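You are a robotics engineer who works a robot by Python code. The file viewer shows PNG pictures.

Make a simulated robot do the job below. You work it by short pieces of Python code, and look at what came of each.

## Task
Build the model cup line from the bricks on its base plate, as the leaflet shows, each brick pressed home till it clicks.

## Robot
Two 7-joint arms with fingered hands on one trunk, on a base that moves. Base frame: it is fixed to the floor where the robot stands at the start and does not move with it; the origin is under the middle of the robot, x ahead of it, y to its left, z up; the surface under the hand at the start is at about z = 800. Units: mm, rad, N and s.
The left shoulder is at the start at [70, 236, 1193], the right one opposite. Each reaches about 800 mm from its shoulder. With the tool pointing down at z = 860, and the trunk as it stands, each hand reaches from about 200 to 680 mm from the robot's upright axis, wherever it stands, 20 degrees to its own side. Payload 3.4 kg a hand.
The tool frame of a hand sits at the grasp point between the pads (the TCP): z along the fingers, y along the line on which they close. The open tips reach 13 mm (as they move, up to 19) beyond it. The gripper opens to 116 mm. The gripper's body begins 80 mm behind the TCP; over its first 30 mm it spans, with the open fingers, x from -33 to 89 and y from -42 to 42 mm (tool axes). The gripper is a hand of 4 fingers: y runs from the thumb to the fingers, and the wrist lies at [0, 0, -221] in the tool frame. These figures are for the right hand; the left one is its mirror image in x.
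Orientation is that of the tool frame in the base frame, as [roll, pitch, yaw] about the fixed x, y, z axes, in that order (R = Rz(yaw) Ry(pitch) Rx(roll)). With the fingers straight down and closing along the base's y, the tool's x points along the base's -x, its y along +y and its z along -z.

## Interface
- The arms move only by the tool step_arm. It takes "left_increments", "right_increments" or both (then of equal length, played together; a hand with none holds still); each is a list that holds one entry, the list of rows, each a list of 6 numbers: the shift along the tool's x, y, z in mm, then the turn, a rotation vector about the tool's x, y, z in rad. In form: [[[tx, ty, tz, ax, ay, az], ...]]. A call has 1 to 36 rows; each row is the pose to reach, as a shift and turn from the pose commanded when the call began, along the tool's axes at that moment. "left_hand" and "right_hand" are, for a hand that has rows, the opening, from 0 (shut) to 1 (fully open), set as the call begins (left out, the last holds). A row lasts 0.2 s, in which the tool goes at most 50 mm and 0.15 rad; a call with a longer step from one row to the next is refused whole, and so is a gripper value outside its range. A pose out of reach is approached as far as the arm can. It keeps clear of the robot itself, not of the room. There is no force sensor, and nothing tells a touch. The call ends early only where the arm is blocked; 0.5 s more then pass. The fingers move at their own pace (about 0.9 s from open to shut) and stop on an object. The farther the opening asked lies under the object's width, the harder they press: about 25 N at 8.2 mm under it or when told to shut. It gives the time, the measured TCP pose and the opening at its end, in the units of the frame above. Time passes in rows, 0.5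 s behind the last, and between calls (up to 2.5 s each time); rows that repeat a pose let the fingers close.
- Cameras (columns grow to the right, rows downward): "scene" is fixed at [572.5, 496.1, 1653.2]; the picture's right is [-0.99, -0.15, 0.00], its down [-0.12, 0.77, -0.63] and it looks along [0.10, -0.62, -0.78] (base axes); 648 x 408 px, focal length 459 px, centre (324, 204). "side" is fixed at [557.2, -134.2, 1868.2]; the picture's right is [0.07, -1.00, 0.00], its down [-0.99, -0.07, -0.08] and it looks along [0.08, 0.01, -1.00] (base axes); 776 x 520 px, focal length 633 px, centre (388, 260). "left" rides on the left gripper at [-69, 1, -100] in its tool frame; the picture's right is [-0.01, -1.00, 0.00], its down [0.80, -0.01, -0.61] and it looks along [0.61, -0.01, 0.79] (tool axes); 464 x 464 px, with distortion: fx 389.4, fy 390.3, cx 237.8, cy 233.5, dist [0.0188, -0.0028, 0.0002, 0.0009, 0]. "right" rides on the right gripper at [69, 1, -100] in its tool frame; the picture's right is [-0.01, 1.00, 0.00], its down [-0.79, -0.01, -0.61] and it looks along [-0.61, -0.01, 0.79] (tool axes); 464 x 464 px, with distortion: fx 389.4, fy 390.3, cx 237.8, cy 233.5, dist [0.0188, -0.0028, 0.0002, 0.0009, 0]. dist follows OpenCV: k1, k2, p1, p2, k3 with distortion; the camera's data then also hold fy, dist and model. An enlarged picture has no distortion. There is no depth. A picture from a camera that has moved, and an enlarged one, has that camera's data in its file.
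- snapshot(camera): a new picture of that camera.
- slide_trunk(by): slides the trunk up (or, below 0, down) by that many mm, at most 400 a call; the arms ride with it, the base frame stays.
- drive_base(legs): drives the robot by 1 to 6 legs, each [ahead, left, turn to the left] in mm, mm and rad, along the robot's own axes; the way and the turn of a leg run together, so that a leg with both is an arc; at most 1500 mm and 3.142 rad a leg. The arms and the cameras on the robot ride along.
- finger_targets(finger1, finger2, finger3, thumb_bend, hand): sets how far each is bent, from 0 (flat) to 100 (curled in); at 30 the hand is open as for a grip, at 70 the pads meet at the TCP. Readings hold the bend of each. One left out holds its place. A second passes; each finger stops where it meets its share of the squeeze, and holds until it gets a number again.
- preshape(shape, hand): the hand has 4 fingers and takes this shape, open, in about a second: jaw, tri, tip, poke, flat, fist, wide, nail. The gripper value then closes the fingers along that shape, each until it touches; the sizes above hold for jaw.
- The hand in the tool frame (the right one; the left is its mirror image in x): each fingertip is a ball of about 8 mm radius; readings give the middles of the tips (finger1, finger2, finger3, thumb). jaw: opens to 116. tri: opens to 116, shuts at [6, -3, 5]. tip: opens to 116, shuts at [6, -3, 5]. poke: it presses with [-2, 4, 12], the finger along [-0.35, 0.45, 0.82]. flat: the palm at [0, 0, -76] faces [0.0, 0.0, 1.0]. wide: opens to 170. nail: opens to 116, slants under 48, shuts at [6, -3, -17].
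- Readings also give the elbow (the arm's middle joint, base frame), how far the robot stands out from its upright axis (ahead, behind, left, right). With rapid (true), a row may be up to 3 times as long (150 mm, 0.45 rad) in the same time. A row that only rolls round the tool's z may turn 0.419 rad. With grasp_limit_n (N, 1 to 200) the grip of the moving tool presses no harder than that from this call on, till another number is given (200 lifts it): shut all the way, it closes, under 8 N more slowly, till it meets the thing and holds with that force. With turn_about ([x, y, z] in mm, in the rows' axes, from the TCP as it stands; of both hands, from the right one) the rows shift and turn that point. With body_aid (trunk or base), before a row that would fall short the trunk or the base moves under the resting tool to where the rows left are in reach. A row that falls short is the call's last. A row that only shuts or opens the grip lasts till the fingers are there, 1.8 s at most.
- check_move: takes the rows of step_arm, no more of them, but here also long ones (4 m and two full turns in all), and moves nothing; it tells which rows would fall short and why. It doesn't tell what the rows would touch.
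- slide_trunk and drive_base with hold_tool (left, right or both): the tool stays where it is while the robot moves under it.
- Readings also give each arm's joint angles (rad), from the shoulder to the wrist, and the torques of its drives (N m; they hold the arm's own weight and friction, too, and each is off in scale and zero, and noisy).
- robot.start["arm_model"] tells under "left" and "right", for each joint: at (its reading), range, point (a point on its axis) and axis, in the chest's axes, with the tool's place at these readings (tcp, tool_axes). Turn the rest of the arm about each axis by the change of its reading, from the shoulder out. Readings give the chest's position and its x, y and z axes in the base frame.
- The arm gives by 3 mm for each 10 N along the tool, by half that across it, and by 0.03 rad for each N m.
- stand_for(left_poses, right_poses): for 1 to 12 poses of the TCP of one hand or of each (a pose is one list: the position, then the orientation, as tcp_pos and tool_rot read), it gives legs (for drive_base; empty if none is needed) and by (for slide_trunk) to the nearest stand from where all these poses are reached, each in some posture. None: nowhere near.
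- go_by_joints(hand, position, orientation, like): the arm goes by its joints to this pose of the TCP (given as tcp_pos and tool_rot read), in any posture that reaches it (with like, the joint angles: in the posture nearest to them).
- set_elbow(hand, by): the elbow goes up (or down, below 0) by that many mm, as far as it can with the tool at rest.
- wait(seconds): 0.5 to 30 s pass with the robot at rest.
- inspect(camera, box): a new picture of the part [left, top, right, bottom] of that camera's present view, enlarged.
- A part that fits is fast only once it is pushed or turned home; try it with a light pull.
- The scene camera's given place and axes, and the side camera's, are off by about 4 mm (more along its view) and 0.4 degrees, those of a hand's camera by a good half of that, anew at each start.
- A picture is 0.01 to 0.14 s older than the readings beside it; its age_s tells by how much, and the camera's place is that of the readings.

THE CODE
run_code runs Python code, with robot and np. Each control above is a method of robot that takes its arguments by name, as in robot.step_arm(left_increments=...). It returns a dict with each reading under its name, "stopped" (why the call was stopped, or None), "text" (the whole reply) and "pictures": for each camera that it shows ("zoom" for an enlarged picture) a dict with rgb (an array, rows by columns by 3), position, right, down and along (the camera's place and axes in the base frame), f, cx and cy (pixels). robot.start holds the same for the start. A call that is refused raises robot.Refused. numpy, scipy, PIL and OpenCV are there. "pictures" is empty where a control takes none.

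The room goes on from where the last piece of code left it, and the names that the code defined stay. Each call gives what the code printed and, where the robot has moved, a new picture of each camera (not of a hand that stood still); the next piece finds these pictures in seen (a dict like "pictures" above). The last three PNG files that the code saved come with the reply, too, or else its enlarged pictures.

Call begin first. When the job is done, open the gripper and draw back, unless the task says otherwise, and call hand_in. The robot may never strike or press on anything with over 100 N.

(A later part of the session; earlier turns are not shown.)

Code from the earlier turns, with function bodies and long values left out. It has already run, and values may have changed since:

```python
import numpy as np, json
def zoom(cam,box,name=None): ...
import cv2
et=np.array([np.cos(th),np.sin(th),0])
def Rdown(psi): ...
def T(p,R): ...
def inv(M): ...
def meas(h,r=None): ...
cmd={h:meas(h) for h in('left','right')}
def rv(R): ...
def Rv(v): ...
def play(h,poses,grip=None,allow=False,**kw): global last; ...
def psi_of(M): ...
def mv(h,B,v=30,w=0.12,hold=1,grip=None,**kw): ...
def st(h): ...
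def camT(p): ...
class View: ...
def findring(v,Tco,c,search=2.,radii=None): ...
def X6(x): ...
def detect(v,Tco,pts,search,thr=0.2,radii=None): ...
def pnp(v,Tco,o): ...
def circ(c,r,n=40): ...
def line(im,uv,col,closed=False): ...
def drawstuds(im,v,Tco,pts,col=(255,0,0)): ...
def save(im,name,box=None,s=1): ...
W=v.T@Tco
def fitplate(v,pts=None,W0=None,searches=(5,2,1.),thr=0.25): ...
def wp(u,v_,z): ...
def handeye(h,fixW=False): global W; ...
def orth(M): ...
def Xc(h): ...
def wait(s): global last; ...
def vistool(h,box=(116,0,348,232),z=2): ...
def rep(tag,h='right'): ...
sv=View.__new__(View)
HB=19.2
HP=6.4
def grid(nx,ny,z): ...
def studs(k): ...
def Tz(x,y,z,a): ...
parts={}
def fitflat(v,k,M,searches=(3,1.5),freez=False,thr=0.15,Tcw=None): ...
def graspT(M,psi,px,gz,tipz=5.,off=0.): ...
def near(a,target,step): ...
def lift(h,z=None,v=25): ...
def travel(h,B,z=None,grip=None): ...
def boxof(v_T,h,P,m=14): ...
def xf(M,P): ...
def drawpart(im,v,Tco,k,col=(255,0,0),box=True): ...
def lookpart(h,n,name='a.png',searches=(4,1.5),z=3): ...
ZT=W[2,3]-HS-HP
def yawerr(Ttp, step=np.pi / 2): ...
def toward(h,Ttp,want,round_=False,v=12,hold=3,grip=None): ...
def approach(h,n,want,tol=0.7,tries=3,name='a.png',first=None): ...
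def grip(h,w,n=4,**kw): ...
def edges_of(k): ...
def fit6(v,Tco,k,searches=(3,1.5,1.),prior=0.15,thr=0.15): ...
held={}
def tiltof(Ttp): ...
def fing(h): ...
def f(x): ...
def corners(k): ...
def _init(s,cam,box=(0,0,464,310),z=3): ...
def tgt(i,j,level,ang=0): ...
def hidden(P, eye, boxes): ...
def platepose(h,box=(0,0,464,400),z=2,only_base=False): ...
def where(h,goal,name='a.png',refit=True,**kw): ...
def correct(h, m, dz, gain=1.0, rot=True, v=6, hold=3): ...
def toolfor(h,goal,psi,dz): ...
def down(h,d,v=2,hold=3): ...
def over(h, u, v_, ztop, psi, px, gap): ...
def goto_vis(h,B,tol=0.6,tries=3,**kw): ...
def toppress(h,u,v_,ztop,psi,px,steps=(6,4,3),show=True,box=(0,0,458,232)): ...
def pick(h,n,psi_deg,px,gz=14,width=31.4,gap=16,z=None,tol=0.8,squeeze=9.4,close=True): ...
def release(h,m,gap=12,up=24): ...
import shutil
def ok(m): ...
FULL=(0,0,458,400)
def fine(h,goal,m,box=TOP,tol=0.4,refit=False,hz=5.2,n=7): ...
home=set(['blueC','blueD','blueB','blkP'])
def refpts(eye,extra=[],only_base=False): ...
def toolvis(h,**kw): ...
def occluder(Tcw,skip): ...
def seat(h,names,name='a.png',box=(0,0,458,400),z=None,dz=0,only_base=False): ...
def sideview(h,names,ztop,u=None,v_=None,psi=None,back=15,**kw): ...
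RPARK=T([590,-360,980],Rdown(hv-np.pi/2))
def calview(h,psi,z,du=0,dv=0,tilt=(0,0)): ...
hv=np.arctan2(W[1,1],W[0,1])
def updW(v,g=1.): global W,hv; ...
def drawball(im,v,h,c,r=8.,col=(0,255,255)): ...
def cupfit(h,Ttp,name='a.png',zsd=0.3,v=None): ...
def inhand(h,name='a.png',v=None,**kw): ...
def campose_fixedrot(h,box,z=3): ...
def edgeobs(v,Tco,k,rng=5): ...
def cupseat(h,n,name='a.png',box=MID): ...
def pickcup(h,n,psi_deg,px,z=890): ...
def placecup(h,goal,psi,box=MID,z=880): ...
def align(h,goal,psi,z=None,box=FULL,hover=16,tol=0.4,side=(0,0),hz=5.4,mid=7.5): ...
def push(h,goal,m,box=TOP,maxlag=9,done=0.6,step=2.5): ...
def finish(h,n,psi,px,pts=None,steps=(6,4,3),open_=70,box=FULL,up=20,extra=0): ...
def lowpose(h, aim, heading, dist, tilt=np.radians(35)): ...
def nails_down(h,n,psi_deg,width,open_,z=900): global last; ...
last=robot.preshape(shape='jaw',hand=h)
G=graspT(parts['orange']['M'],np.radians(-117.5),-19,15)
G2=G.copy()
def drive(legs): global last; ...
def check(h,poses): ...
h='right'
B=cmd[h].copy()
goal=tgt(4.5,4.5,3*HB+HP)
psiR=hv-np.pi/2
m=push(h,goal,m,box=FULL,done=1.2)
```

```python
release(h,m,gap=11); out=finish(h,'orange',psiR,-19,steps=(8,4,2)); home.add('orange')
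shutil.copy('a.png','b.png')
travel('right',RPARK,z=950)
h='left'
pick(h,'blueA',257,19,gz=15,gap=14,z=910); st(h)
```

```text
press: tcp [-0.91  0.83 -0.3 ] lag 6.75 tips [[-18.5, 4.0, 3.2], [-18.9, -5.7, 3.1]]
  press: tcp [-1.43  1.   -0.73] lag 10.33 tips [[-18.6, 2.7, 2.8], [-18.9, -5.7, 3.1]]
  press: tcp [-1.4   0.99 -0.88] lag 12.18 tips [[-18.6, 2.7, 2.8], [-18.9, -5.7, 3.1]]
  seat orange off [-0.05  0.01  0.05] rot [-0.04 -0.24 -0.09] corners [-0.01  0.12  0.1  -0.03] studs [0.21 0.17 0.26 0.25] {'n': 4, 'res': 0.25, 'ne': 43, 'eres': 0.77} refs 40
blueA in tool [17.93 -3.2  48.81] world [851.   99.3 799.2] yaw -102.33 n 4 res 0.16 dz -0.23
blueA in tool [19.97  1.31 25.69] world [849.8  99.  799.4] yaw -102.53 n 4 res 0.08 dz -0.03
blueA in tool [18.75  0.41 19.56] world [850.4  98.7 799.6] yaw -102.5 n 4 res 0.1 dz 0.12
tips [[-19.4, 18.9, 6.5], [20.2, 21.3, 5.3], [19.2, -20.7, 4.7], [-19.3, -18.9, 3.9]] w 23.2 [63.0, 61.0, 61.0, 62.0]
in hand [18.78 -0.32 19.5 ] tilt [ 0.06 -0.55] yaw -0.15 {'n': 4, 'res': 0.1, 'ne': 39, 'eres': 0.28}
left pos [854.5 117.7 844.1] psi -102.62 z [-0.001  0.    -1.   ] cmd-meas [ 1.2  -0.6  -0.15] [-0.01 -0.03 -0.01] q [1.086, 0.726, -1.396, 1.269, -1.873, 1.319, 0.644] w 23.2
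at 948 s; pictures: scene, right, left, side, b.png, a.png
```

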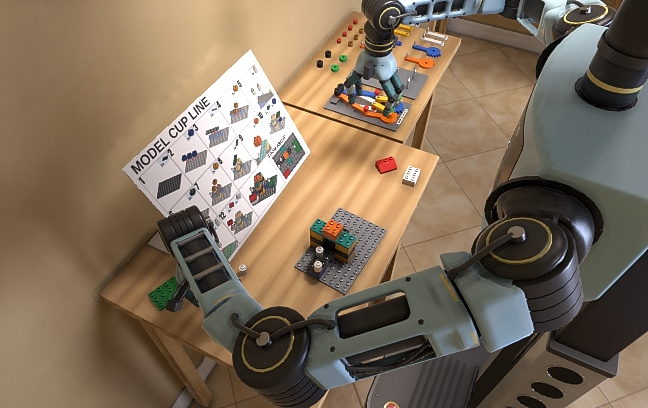

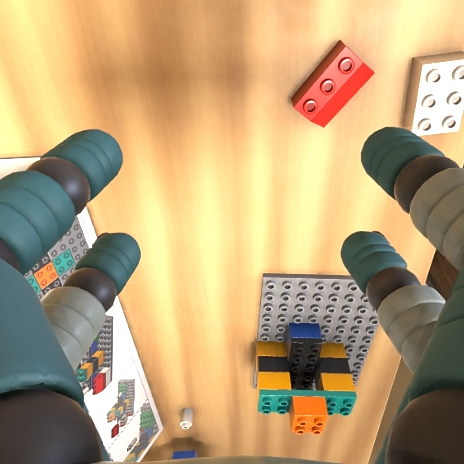

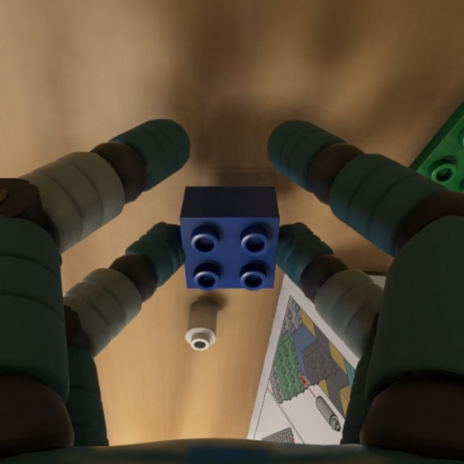

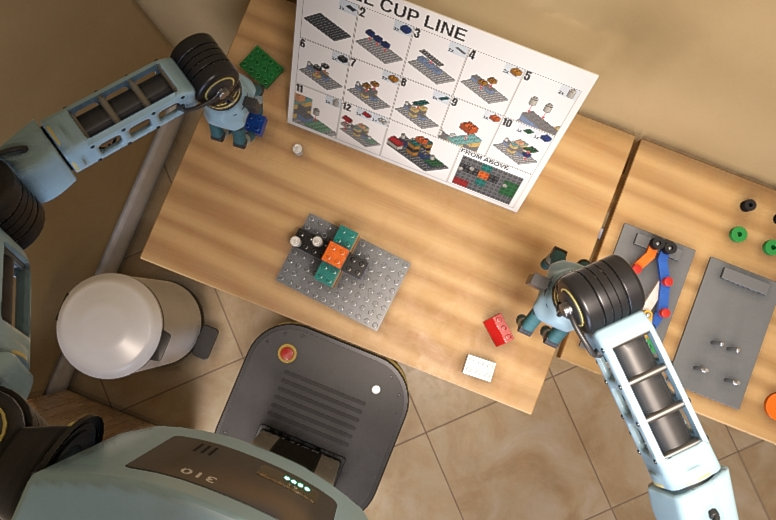

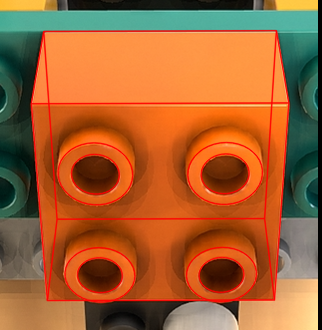

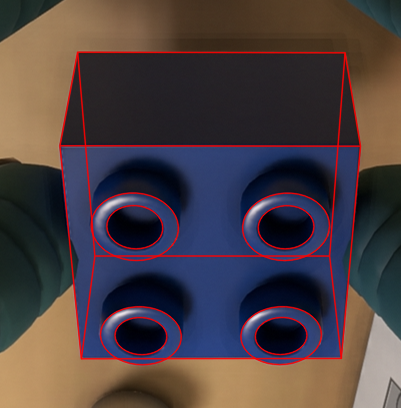

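```python
lift(h,880,v=15); B=cmd[h].copy(); B[:3,3]=[770,120,935]; mv(h,B,hold=0)
mv(h,T([690,30,940],Rdown(hv+np.pi)),hold=0)
goal=tgt(9.5,3.5,0); psiM=hv+np.pi/2
travel(h,toolfor(h,goal,psiM,36),z=940); st(h)
m=where(h,goal,box=(0,0,458,458)); updW(m['v'])
```

```text
left pos [ 584.3 -136.9  861.6] psi 67.21 z [-0.007  0.008 -1.   ] cmd-meas [ 1.34 -1.93 -0.28] [-0.21  0.09 -0.05] q [1.215, 0.103, -1.737, 1.592, -1.925, 1.393, -1.672] w 23.1
in hand [18.62 -0.33 19.19] tilt [0.18 0.06] yaw -0.16 {'n': 4, 'res': 0.25, 'ne': 41, 'eres': 0.68}
  off uvz [-0.84 -1.79 36.92] rot [-0.84  0.17  0.02] refs 29 0.36 vis-cmd [-1.22  1.48  0.51]
at 959 s; pictures: scene, left, side, a.png
```

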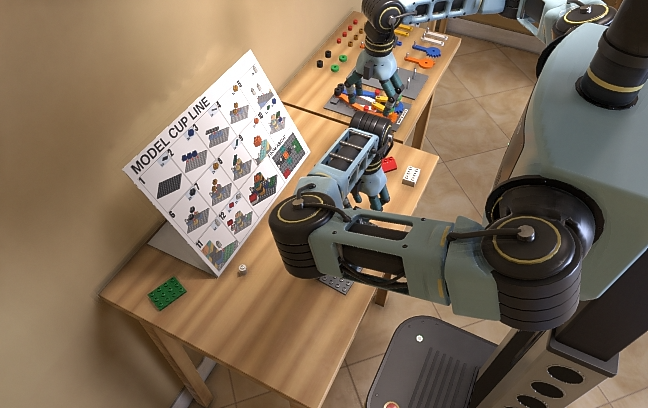

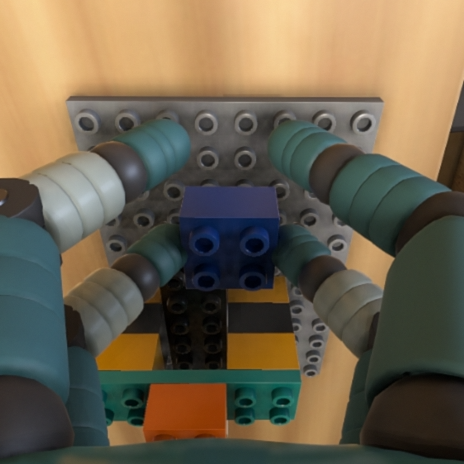

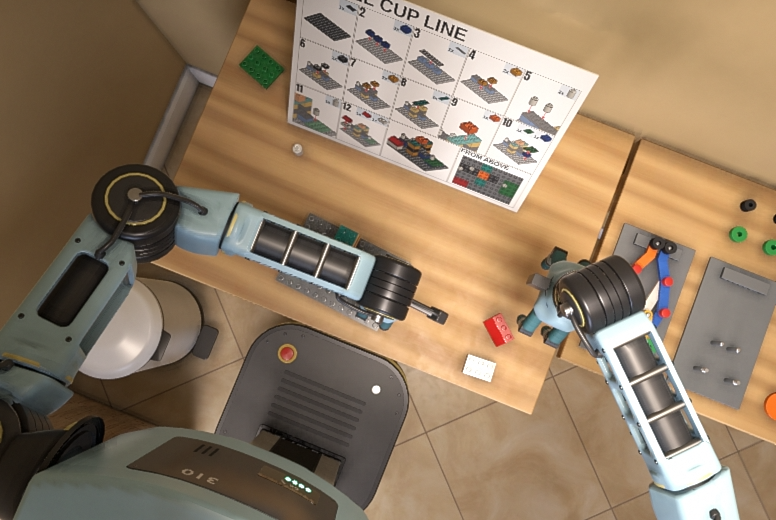

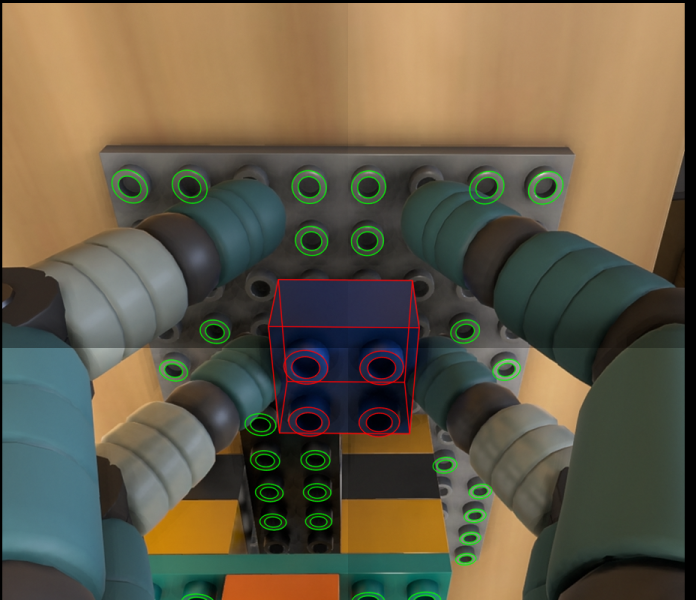

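```python
BX=(0,60,458,440)
correct(h,m,9); m=where(h,goal,box=BX,name='b.png')
m=fine(h,goal,m,box=BX,hz=5.5)
m=push(h,goal,m,box=BX,done=1.2)
if ok(m):
    release(h,m); out=finish(h,'blueA',psiM,19,steps=(8,4,3),box=BX)
```

```text
in hand [18.48 -0.25 19.08] tilt [ 0.27 -0.16] yaw -0.07 {'n': 4, 'res': 0.39, 'ne': 40, 'eres': 0.6}
  off uvz [2.17 0.05 8.64] rot [ 0.1  -0.26 -0.04] refs 29 0.20 vis-cmd [-1.96 -0.35  0.07]
  off uvz [0.02 0.28 6.03] rot [ 0.08 -0.29 -0.03] refs 28 0.23 vis-cmd [-1.58 -0.08  0.7 ]
in hand [18.57 -0.3  18.93] tilt [ 0.06 -0.08] yaw -0.04 {'n': 4, 'res': 0.27, 'ne': 39, 'eres': 0.66}
  off uvz [-0.17  0.05  3.17] rot [-0.02  0.   -0.04] refs 29 0.17 vis-cmd [-1.71  0.07  1.08]
in hand [18.49 -0.39 18.63] tilt [0.44 0.05] yaw -0.08 {'n': 4, 'res': 0.25, 'ne': 41, 'eres': 0.72}
  off uvz [-0.19  0.03  2.72] rot [-0.14 -0.28  0.02] refs 29 0.19 vis-cmd [-1.63  0.1   2.81]
in hand [18.95 -0.43 18.51] tilt [-1.14  0.03] yaw -0.08 {'n': 4, 'res': 0.14, 'ne': 40, 'eres': 0.76}
  off uvz [-0.27  0.04  1.26] rot [-0.1   1.36 -0.01] refs 30 0.16 vis-cmd [-1.75 -0.29  3.7 ]
in hand [18.8  -0.11 18.39] tilt [-0.01  0.02] yaw -0.09 {'n': 4, 'res': 0.18, 'ne': 41, 'eres': 0.72}
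  off uvz [-0.35  0.05 -0.33] rot [ 0.01  0.33 -0.03] refs 27 0.21 vis-cmd [-1.99  0.04  4.45]
  press: tcp [-0.11  0.52 -0.34] lag 7.76 tips [[18.8, 3.5, 4.4], [18.8, -4.5, 4.5]]
  press: tcp [-0.29  0.53 -0.64] lag 11.45 tips [[18.8, 3.5, 4.4], [18.8, -4.5, 3.1]]
  press: tcp [-0.1   0.43 -1.38] lag 13.72 tips [[18.8, 3.5, 4.4], [18.8, -4.5, 3.1]]
  seat blueA off [-0.22  0.1  -0.18] rot [ 0.12  0.02 -0.05] corners [-0.16 -0.14 -0.21 -0.22] studs [0.07 0.1  0.05 0.05] {'n': 4, 'res': 0.26, 'ne': 43, 'eres': 1.02} refs 46
at 982 s; pictures: scene, left, side, b.png, a.png
```

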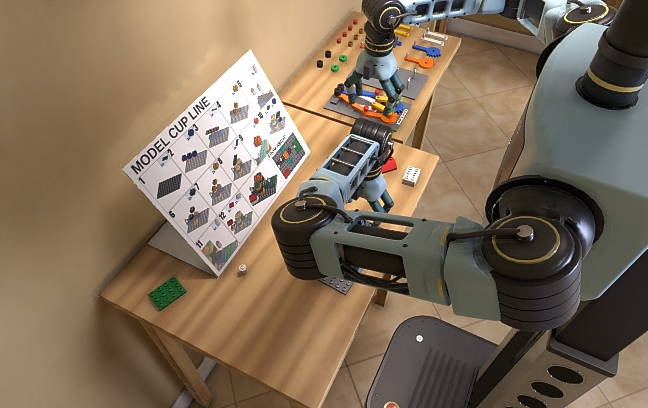

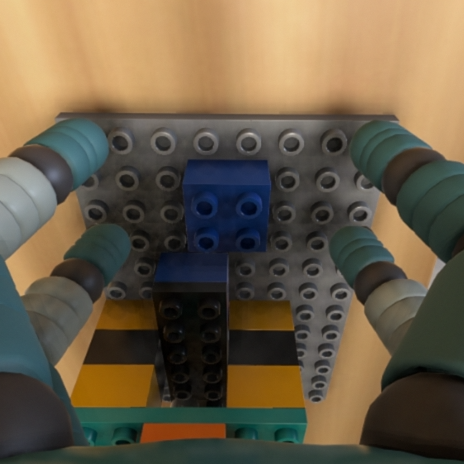

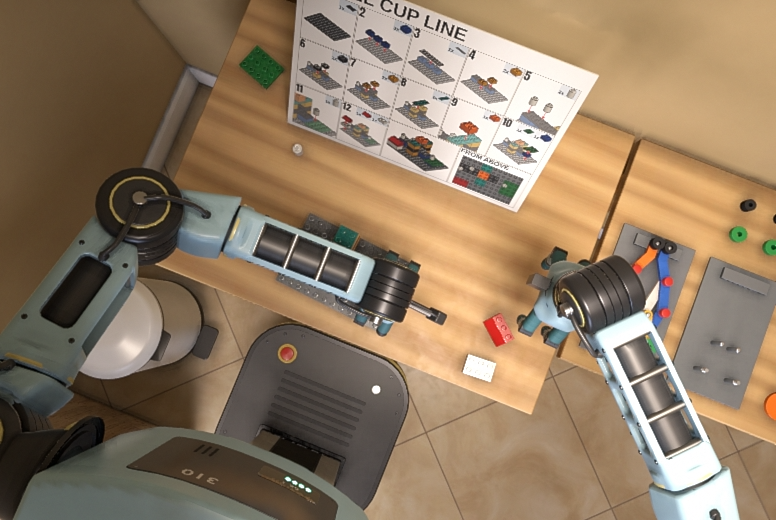

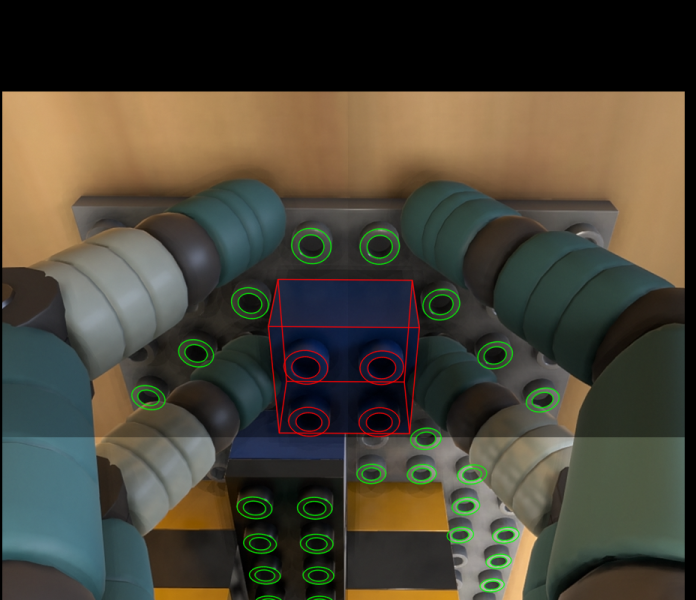

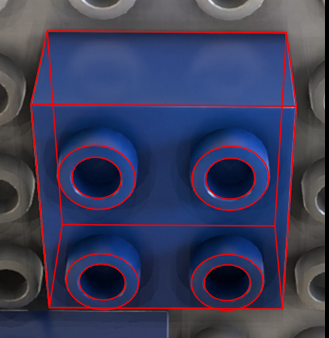

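```python
home.add('blueA')
lift(h,950); mv(h,T([690,30,950],Rdown(hv+np.pi)),hold=0); mv(h,T([720,190,930],Rdown(np.radians(232.7))))
drive([[125,20,0]])
M=parts['green']['M']; psi=near(psi_of(M),np.radians(232.7),np.pi/2)
check(h,[T(M[:3,3]+[0,0,60],Rdown(psi)),T(M[:3,3]+[0,0,-6],Rdown(psi))])
travel(h,T(M[:3,3]+[0,0,45],Rdown(psi)),z=870); st(h)
last=robot.preshape(shape='nail',hand=h)
for w in (72,64,56,52,48,44):
    grip(h,w,4); t=np.array(last[h+'_fingertips']); print(w,last[h+'_gripper_width'],'y',np.abs(t[:,1]).mean().round(1),'z',t[:,2].mean().round(1))
grip(h,50,4)
Ttp,v=lookpart(h,'green')
```

```text
None [391.3, 9.7, -0.323]
every row is in reach
left fingertips at the last pose, as now bent (base frame): [[938.0, 142.0, 789.0], [916.0, 112.0, 789.0], [983.0, 60.0, 790.0], [1006.0, 90.0, 789.0]]
left pos [961.  100.3 844. ] psi -127.54 z [ 0.001 -0.001 -1.   ] cmd-meas [-0.33  2.61  0.45] [0.06 0.07 0.22] q [1.079, 0.805, -1.428, 1.41, -1.878, 1.302, 0.288] w 69.2
72 73.4 y 44.1 z 4.4
64 64.1 y 40.0 z -2.2
56 55.7 y 34.8 z -8.8
52 51.6 y 31.6 z -11.0
48 48.4 y 28.1 z -12.8
44 43.0 y 27.1 z -15.0
green in tool [-1.79  1.98 44.49] world [960.5 103.8 799.6] yaw -127.23 n 12 res 0.37 dz 0.12
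at 1006 s; pictures: scene, right, left, side, a.png
```

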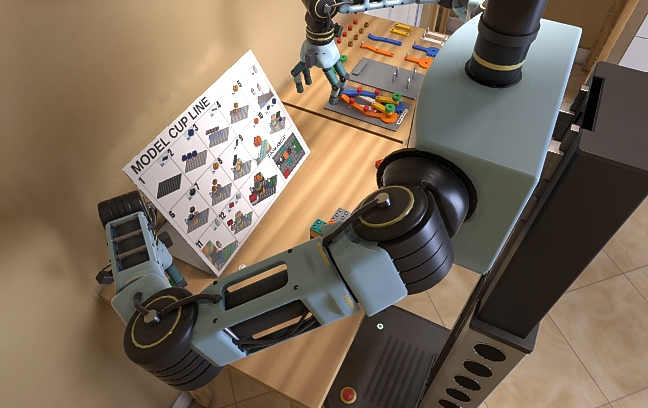

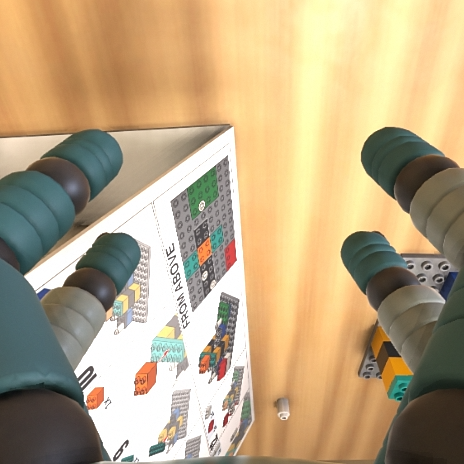

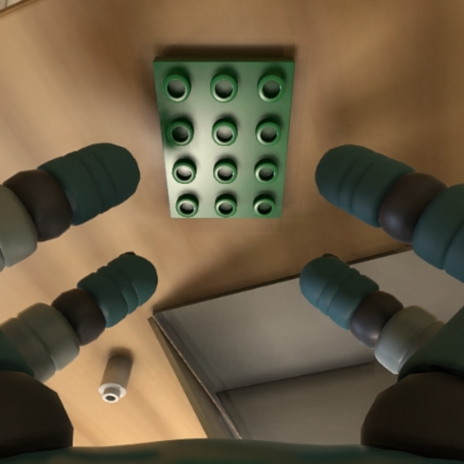

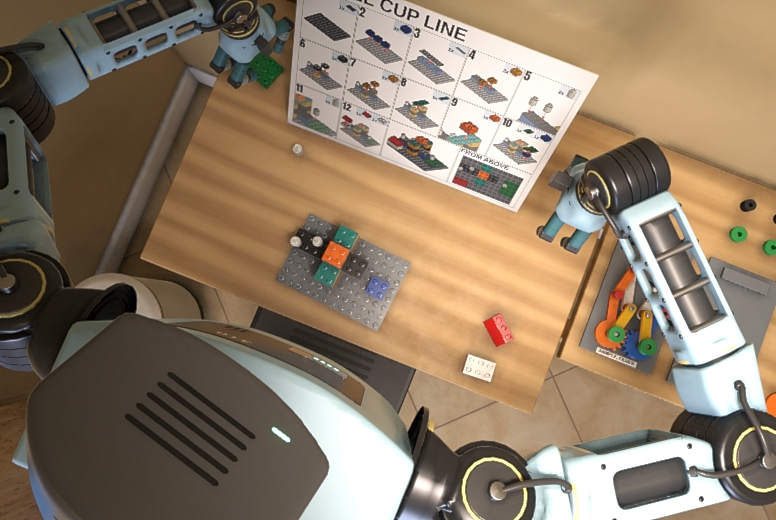

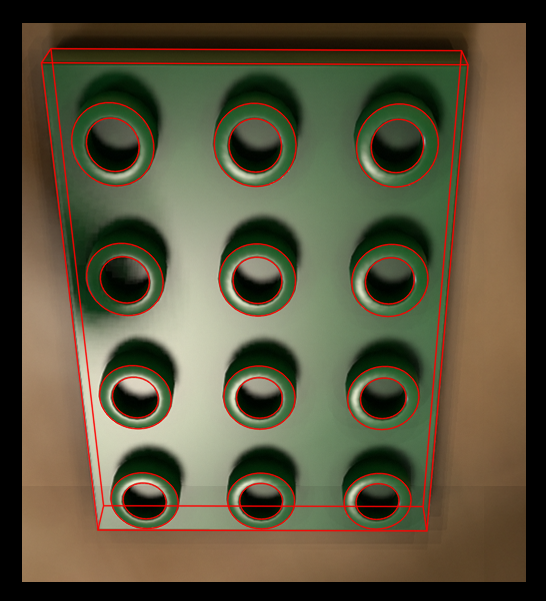

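```python
tz=np.array(last[h+'_fingertips'])[:,2].mean(); print(tz)
toward(h,Ttp,[0,0,tz+25]); Ttp,v=lookpart(h,'green',None)
Ttp=approach(h,'green',[0,0,tz+15],tol=0.9,first=Ttp,name=None)
for k in range(7):
    z0=Ttp[2,3]; down(h,1.5); Ttp,v=lookpart(h,'green',None); print(cmd[h][2,3].round(2),last[h+'_joint torques'])
    if z0-Ttp[2,3]<0.6 and Ttp[2,3]<tz+11.5: break
held[h]=dict(n='green',T=Ttp,w=47.4); fing(h)
B=cmd[h].copy(); B[2,3]-=2
play(h,[B]*8,grip=0,grasp_limit_n=5); fing(h); inhand(h); st(h)
```

```text
-12.175
green in tool [ 0.36 -1.24 12.32] world [960.8 104.  799.8] yaw -127.23 n 12 res 0.33 dz 0.31
green in tool [ 0.35 -0.15  3.47] world [961.  103.  799.5] yaw -127.29 n 11 res 0.34 dz 0.03
green in tool [0.7  0.72 1.64] world [960.5 103.  800. ] yaw -127.12 n 10 res 0.18 dz 0.59
801.78 [11.6, 2.98, 5.54, 1.62, 0.01, 0.06, -0.02]
green in tool [0.27 0.78 0.2 ] world [961.1 103.7 800.2] yaw -127.24 n 12 res 0.26 dz 0.73
800.28 [11.14, 2.74, 5.62, 1.36, 0.03, 0.01, -0.06]
green in tool [-0.07  0.34 -1.14] world [961.7 102.8 800. ] yaw -127.03 n 12 res 0.4 dz 0.6
798.78 [10.92, 2.16, 5.49, 1.23, 0.02, -0.11, -0.07]
green in tool [ 0.   -0.3  -2.46] world [961. 103. 800.] yaw -127.01 n 12 res 0.38 dz 0.52
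797.28 [10.44, 3.48, 5.11, 1.6, 0.02, 0.06, -0.03]
green in tool [ 0.1  -0.48 -2.54] world [961.1 102.9 799.5] yaw -126.87 n 11 res 0.4 dz 0.06
795.78 [8.63, 3.88, 3.48, 0.86, 0.0, 0.33, -0.06]
tips [[-20.0, 30.8, -12.4], [18.5, 29.4, -11.4], [18.5, -30.9, -12.0], [-19.2, -31.1, -12.2]] w 50.2 [56.0, 56.0, 56.0, 48.0]
tips [[-19.3, 27.9, -13.2], [19.6, 28.0, -12.5], [18.7, -29.3, -13.2], [-19.4, -28.8, -12.6]] w 48.6 [58.0, 58.0, 58.0, 48.0]
in hand [-0.03 -0.5  -3.24] tilt [-0.04 -0.22] yaw -0.16 {'n': 12, 'res': 0.2, 'ne': 58, 'eres': 0.66}
left pos [961.7 103.  796.2] psi -127.08 z [ 0.004 -0.001 -1.   ] cmd-meas [-0.75  1.49 -2.42] [ 0.08  0.2  -0.07] q [1.009, 0.737, -1.449, 1.278, -1.906, 1.203, 0.251] w 48.6
at 1015 s; pictures: scene, left, side, a.png
```

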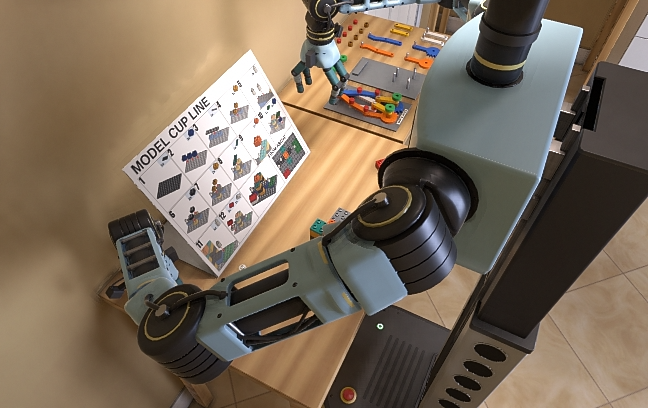

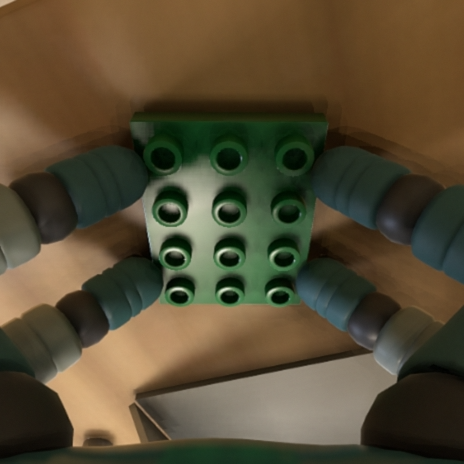

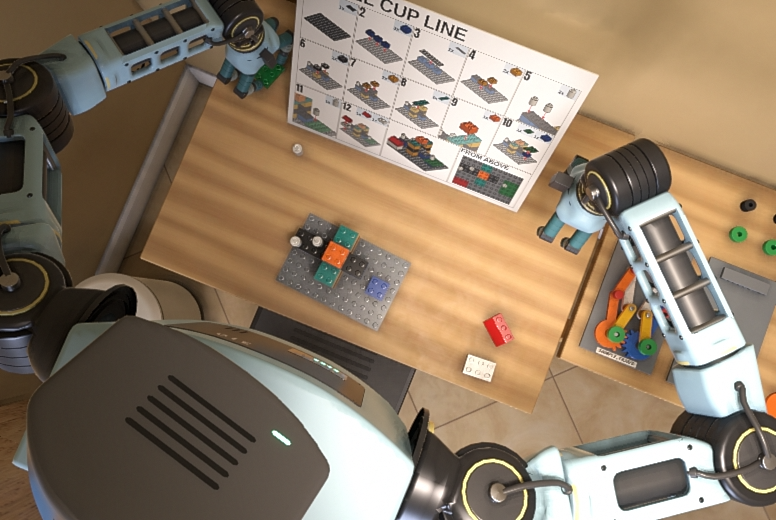

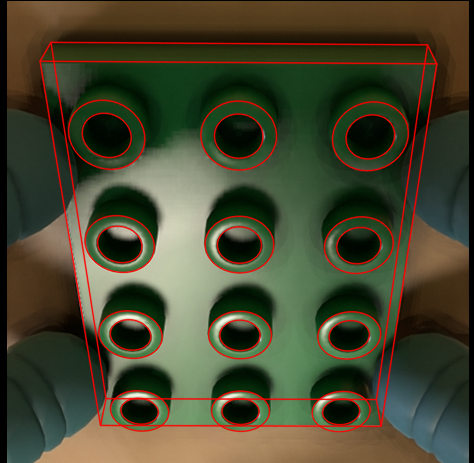

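```python
for k in range(4):
    down(h,-2.5,v=2.5); fing(h); inhand(h,searches=(4,2,1.5,1.)); print('tcp z',meas(h)[2,3],'bottom over table',(meas(h)[2,3]-held[h]['T'][2,3]-ZT).round(1))
```

```text
tips [[-19.3, 27.9, -13.2], [19.6, 28.0, -12.5], [18.7, -29.3, -13.2], [-19.4, -28.8, -12.6]] w 48.8 [59.0, 59.0, 58.0, 48.0]
in hand [ 0.2  -0.78 -2.21] tilt [-0.02 -0.17] yaw -0.18 {'n': 12, 'res': 0.22, 'ne': 56, 'eres': 0.72}
tcp z 798.7 bottom over table 1.5
tips [[-18.8, 24.2, -16.1], [19.1, 24.9, -16.0], [18.8, -25.1, -16.0], [-19.5, -25.9, -16.0]] w 41.0 [62.0, 62.0, 61.0, 48.0]
in hand [ 0.31 -0.73 -1.15] tilt [ 0.   -0.08] yaw -0.15 {'n': 12, 'res': 0.24, 'ne': 50, 'eres': 0.66}
tcp z 797.9 bottom over table -0.4
tips [[-18.8, 24.2, -16.1], [19.2, 23.9, -16.4], [18.8, -25.1, -16.0], [-18.8, -25.7, -14.8]] w 41.0 [62.0, 62.0, 61.0, 48.0]
in hand [ 0.27 -0.74 -1.15] tilt [-0.11 -0.28] yaw -0.15 {'n': 12, 'res': 0.24, 'ne': 50, 'eres': 0.57}
tcp z 800.8 bottom over table 2.5
tips [[-18.8, 24.2, -16.1], [19.2, 23.9, -16.4], [18.8, -25.1, -16.0], [-18.8, -25.7, -14.8]] w 41.0 [62.0, 62.0, 61.0, 48.0]
in hand [ 0.29 -0.73 -1.15] tilt [-0.13 -0.3 ] yaw -0.13 {'n': 12, 'res': 0.33, 'ne': 50, 'eres': 0.64}
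tcp z 803.3 bottom over table 5.0
at 1019 s; pictures: scene, left, side, a.png
```

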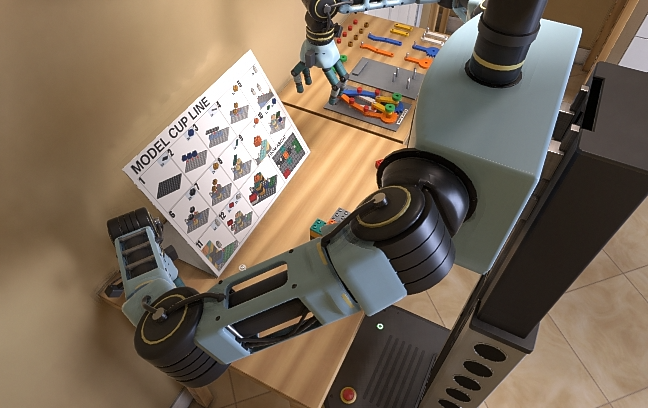

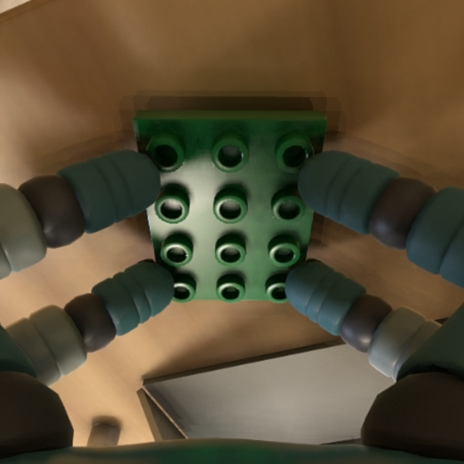

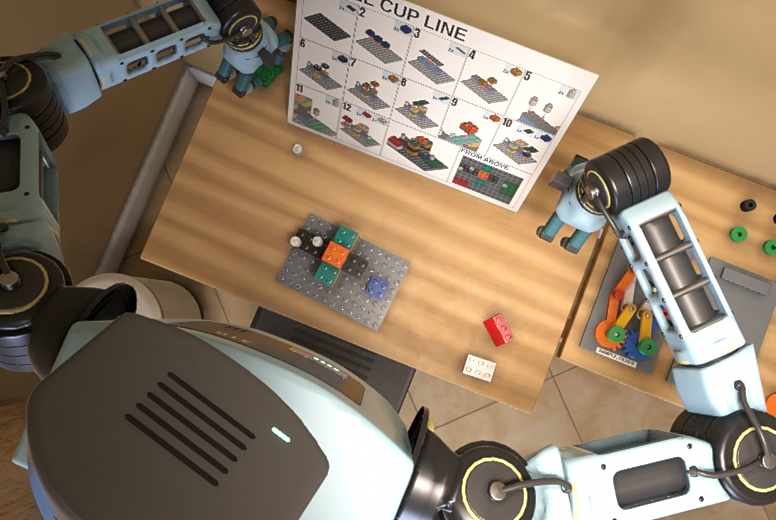

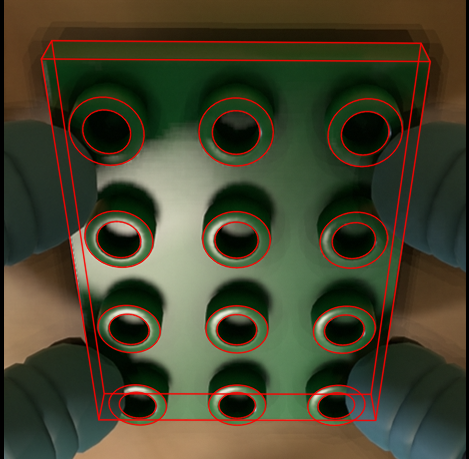

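```python
B=cmd[h].copy(); B[:3,3]=[870,135,807]; mv(h,B,v=12,hold=1); inhand(h,None)
mv(h,T([850,105,807],Rdown(np.radians(248))),v=12,w=0.08,hold=2); inhand(h,None); st(h)
last=robot.drive_base(legs=[[-125,-5,0]]); print(last['stopped'],last['robot x, y, heading']); wait(1)
for k in cmd: cmd[k]=meas(k)
inhand(h,None); st(h); st('right')
u=sv.pc(xf(inv(sv.T),cmd[h][:3,3]+[0,0,40]))/6; print(u)
pz=zoom('side',[u[0]-97,u[1]-65,u[0]+97,u[1]+65],'a.png')
```

```text
in hand [ 0.26 -0.74 -1.13] tilt [-0.13 -0.32] yaw -0.11 {'n': 12, 'res': 0.35, 'ne': 48, 'eres': 0.65}
in hand [ 0.26 -0.76 -1.11] tilt [-0.12 -0.3 ] yaw -0.1 {'n': 12, 'res': 0.46, 'ne': 47, 'eres': 0.61}
left pos [849.1 103.8 806.7] psi -111.9 z [-0.001  0.    -1.   ] cmd-meas [0.9 1.2 0.3] [-0.01 -0.03 -0.1 ] q [0.916, 0.962, -1.492, 1.82, -2.065, 1.229, 0.867] w 41.0
None [272.5, 40.9, -0.316]
in hand [ 0.24 -0.76 -1.13] tilt [-0.11 -0.26] yaw -0.11 {'n': 12, 'res': 0.47, 'ne': 49, 'eres': 0.63}
left pos [729.4 140.6 806. ] psi -111.84 z [-0.001  0.002 -1.   ] cmd-meas [0. 0. 0.] [0. 0. 0.] q [0.916, 0.962, -1.492, 1.82, -2.065, 1.229, 0.867] w 41.0
right pos [ 601.1 -349.6  981.2] psi -110.75 z [ 0.     0.002 -1.   ] cmd-meas [0. 0. 0.] [0. 0. 0.] q [1.145, 1.131, -1.237, 1.974, -1.758, 1.587, 0.857] w 70.0
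[221.63  193.486]
at 1026 s; pictures: scene, right, left, side, a.png
```

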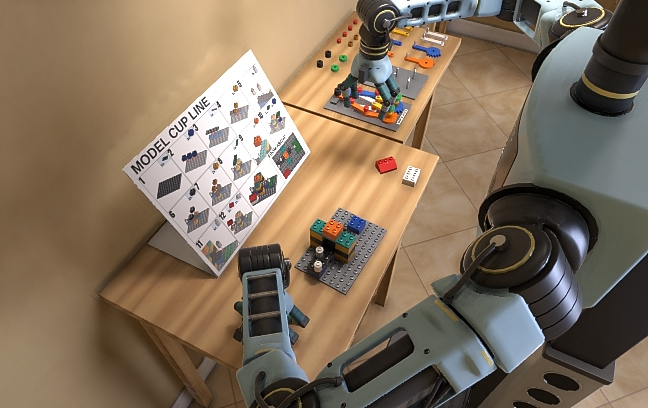

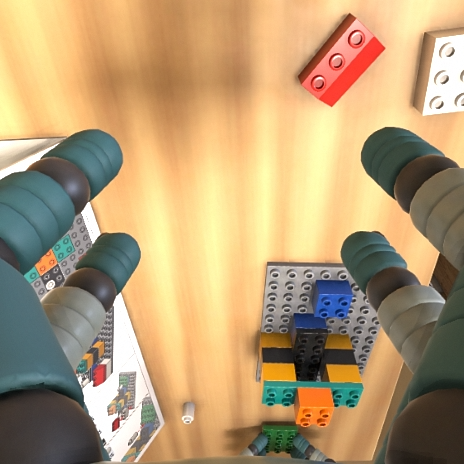

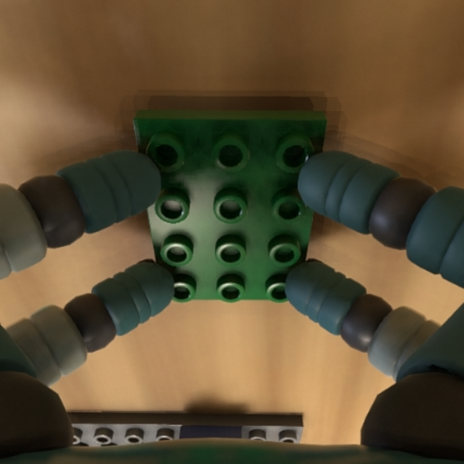

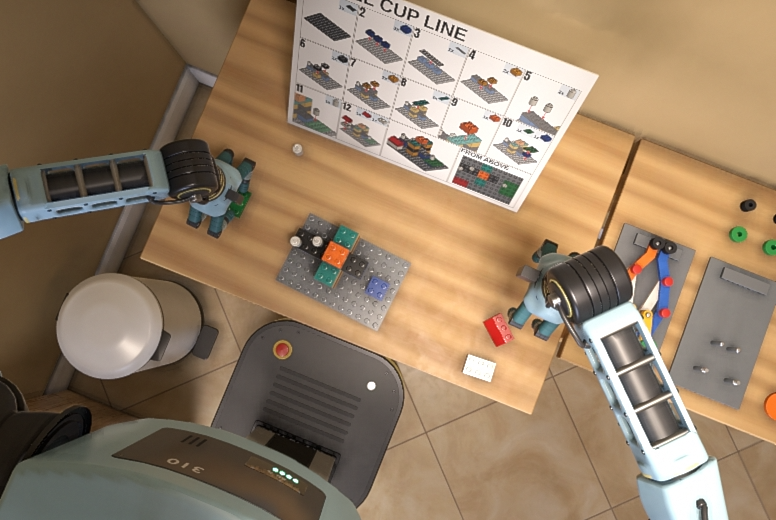

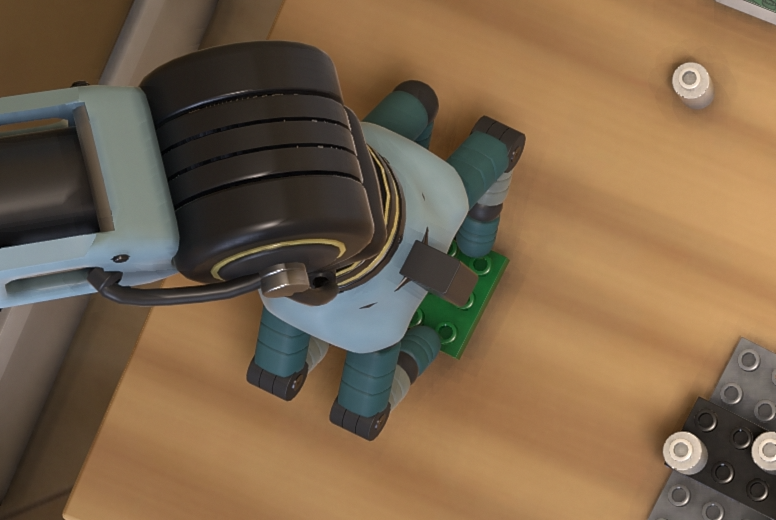

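```python
mv('right',T([640,-300,900],Rdown(hv-np.pi/2)),hold=2)
last=robot.preshape(shape='nail',hand='right')
ims=[]
for w in (41,48,54,62):
    grip('right',w,4); Mr=meas('right')
    u=sv.pc(xf(inv(sv.T),Mr[:3,3]+[0,0,45]))/6
    pz=zoom('side',[u[0]-97,u[1]-65,u[0]+97,u[1]+65])
    z=View.__new__(View); z.cam='side'; z.f=pz['f']; z.cx=pz['cx']; z.cy=pz['cy']; z.im=pz['rgb']; z.mask=np.ones(z.im.shape[:2],bool); z.Trep=sv.Trep
    o,_=z.ortho(inv(sv.T)@Mr@T([0,0,0],Rv([np.pi,0,0])),[-10,0,47],(30,85),0.25); o=o.copy()
    for y in range(-80,81,10): cv2.line(o,(0,int(340-y*4)),(240,int(340-y*4)),(255,0,0) if abs(y)==70 else (255,255,255),1)
    ims.append(o)
save(np.hstack(ims),'a.png')
last=robot.preshape(shape='jaw',hand='right'); mv('right',RPARK)
```

```text
at 1038 s; pictures: scene, right, side, a.png
```

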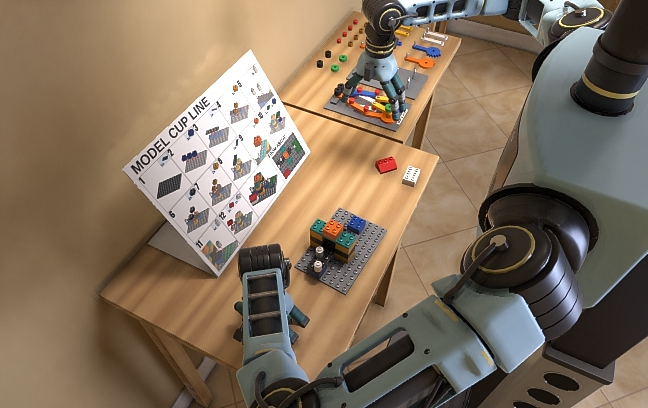

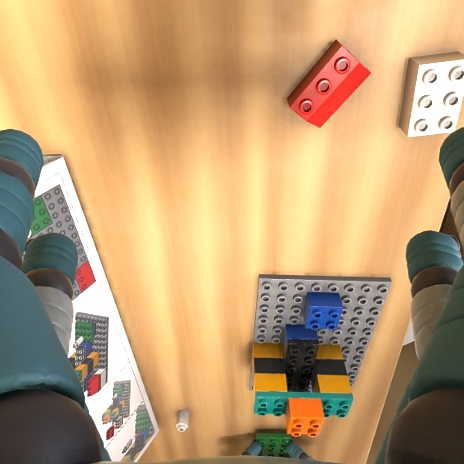

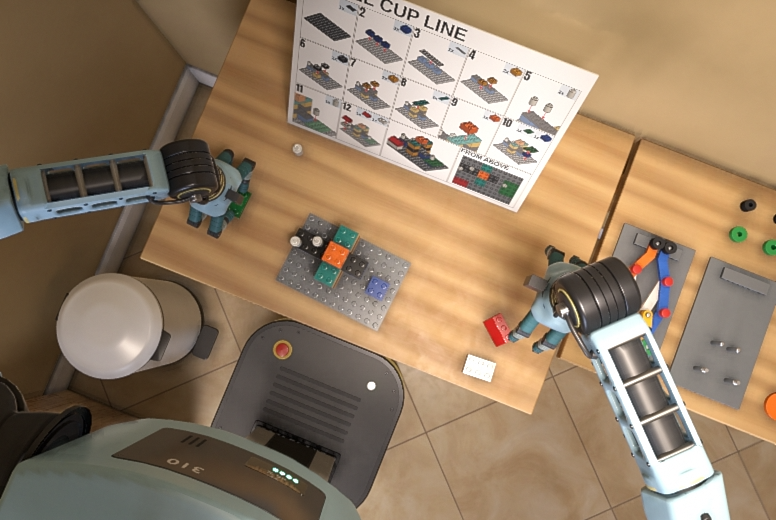

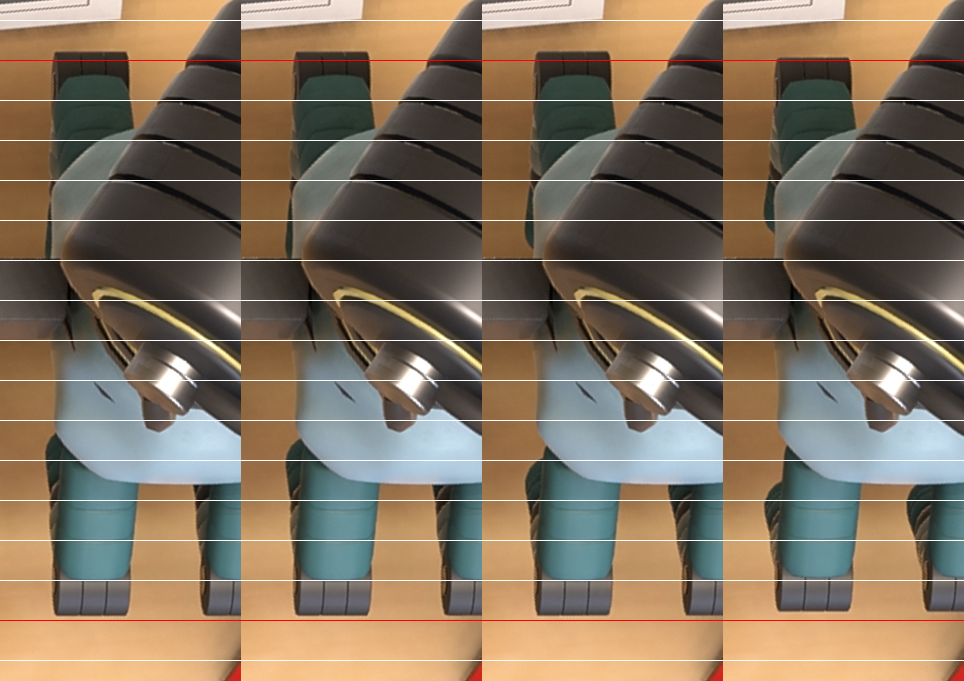

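```python
psiF=hv+np.pi; R=Rdown(psiF)
mv(h,T([729,140,809],R),w=0.08,hold=2); inhand(h,None)
print((inv(W)@cmd[h])[:3,3])
goal=tgt(10,3.5,HB,np.pi/2)
lean=lambda G,a:T(G[:3,3],Rv([0,np.radians(a),0])@G[:3,:3])   # +a lowers the +u side
g1=lean(goal,2.0); g2=T([11,0,0],np.eye(3))@g1
B=toolfor(h,g2,psiF,14); print((inv(W)@B).round(3))
z=B[2,3]-W[2,3]
lift(h,B[2,3],v=8)
for uv in [(-110,170),(190,170)]: mv(h,T(wp(*uv,z),R),v=14,hold=0)
inhand(h,None)
mv(h,T(wp(190,100,z),B[:3,:3]),v=12,hold=0); mv(h,B,v=10,hold=3)
m=where(h,g2,box=(0,0,458,440)); updW(m['v']); st(h)
```

```text
in hand [ 0.65 -0.55  0.1 ] tilt [-2.9   0.06] yaw 0.02 {'n': 12, 'res': 0.56, 'ne': 47, 'eres': 0.73}
[-141.747   81.18    -0.847]
[[ -0.001  -0.999  -0.036 170.458]
 [ -0.999  -0.      0.051  56.64 ]
 [ -0.051   0.036  -0.998  29.348]
 [  0.      0.      0.      1.   ]]
in hand [ 0.75 -0.53  0.46] tilt [-3.5   0.02] yaw 0.02 {'n': 12, 'res': 0.61, 'ne': 48, 'eres': 0.73}
in hand [ 0.75 -0.55  0.51] tilt [-3.73  0.05] yaw 0.07 {'n': 12, 'res': 0.7, 'ne': 46, 'eres': 0.86}
  off uvz [ 2.04 -1.61 14.14] rot [-0.78  0.12 -0.15] refs 13 0.20 vis-cmd [-2.2  -1.31  0.56]
left pos [ 583.7 -141.4  840.5] psi 157.16 z [ 0.063  0.013 -0.998] cmd-meas [ 2.24  2.82 -1.31] [0.02 0.14 0.07] q [1.119, 0.023, -1.728, 1.52, -2.08, 1.429, -0.068] w 38.3
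at 1059 s; pictures: scene, left, side, a.png
```

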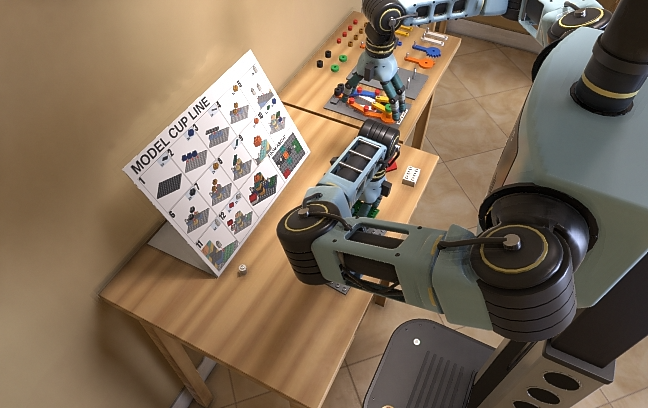

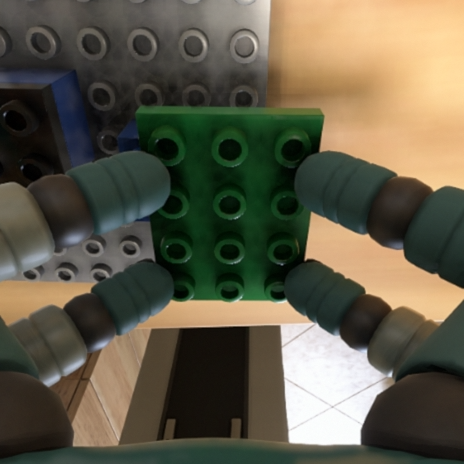

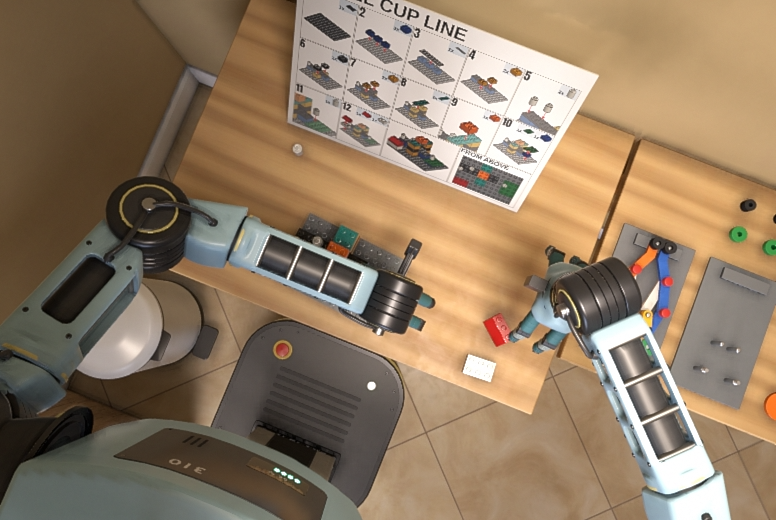

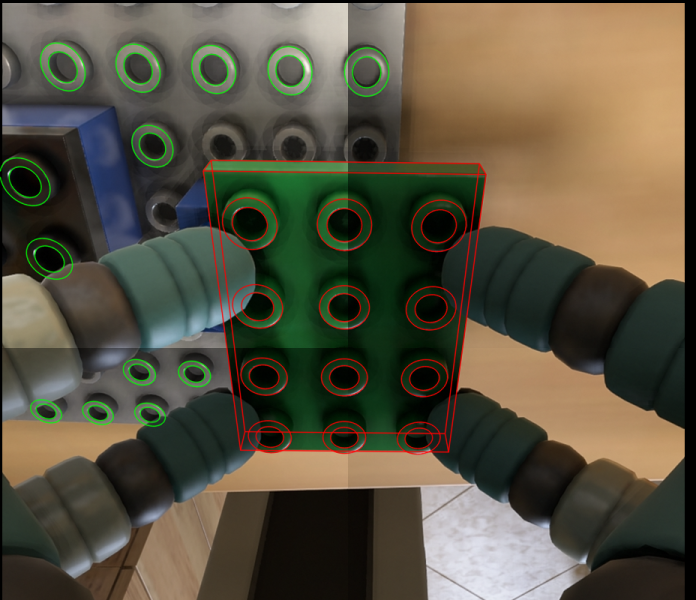

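```python
BX=(0,0,458,300)
g3=T([2.5,0,0],np.eye(3))@g1
m=where(h,g3,box=BX,name=None,refit=False); correct(h,m,7.5,v=5,hold=2)
m=where(h,g1,box=BX,name='b.png')
m=fine(h,g1,m,box=BX,hz=5.8,refit=True,tol=0.45,n=5); inhand(h)
```

```text
off uvz [10.53 -1.59 14.15] rot [-0.79  0.13 -0.15] refs 13 0.21 vis-cmd [-2.18 -1.3   0.56]
in hand [ 0.72 -0.55  0.51] tilt [-3.86 -0.02] yaw 0.05 {'n': 12, 'res': 0.57, 'ne': 45, 'eres': 0.92}
  off uvz [1.9  0.36 6.18] rot [-0.24  0.15 -0.11] refs 10 0.19 vis-cmd [-1.65 -0.89 -0.77]
in hand [ 0.74 -0.55  0.54] tilt [-3.87  0.04] yaw 0.05 {'n': 12, 'res': 0.47, 'ne': 44, 'eres': 0.86}
  off uvz [ 0.17 -0.23  6.59] rot [-0.26  0.08 -0.13] refs 10 0.16 vis-cmd [-1.84 -0.69  0.05]
in hand [ 0.75 -0.56  0.54] tilt [-3.88  0.06] yaw 0.05 {'n': 12, 'res': 0.45, 'ne': 44, 'eres': 0.87}
at 1068 s; pictures: scene, left, side, b.png, a.png
```

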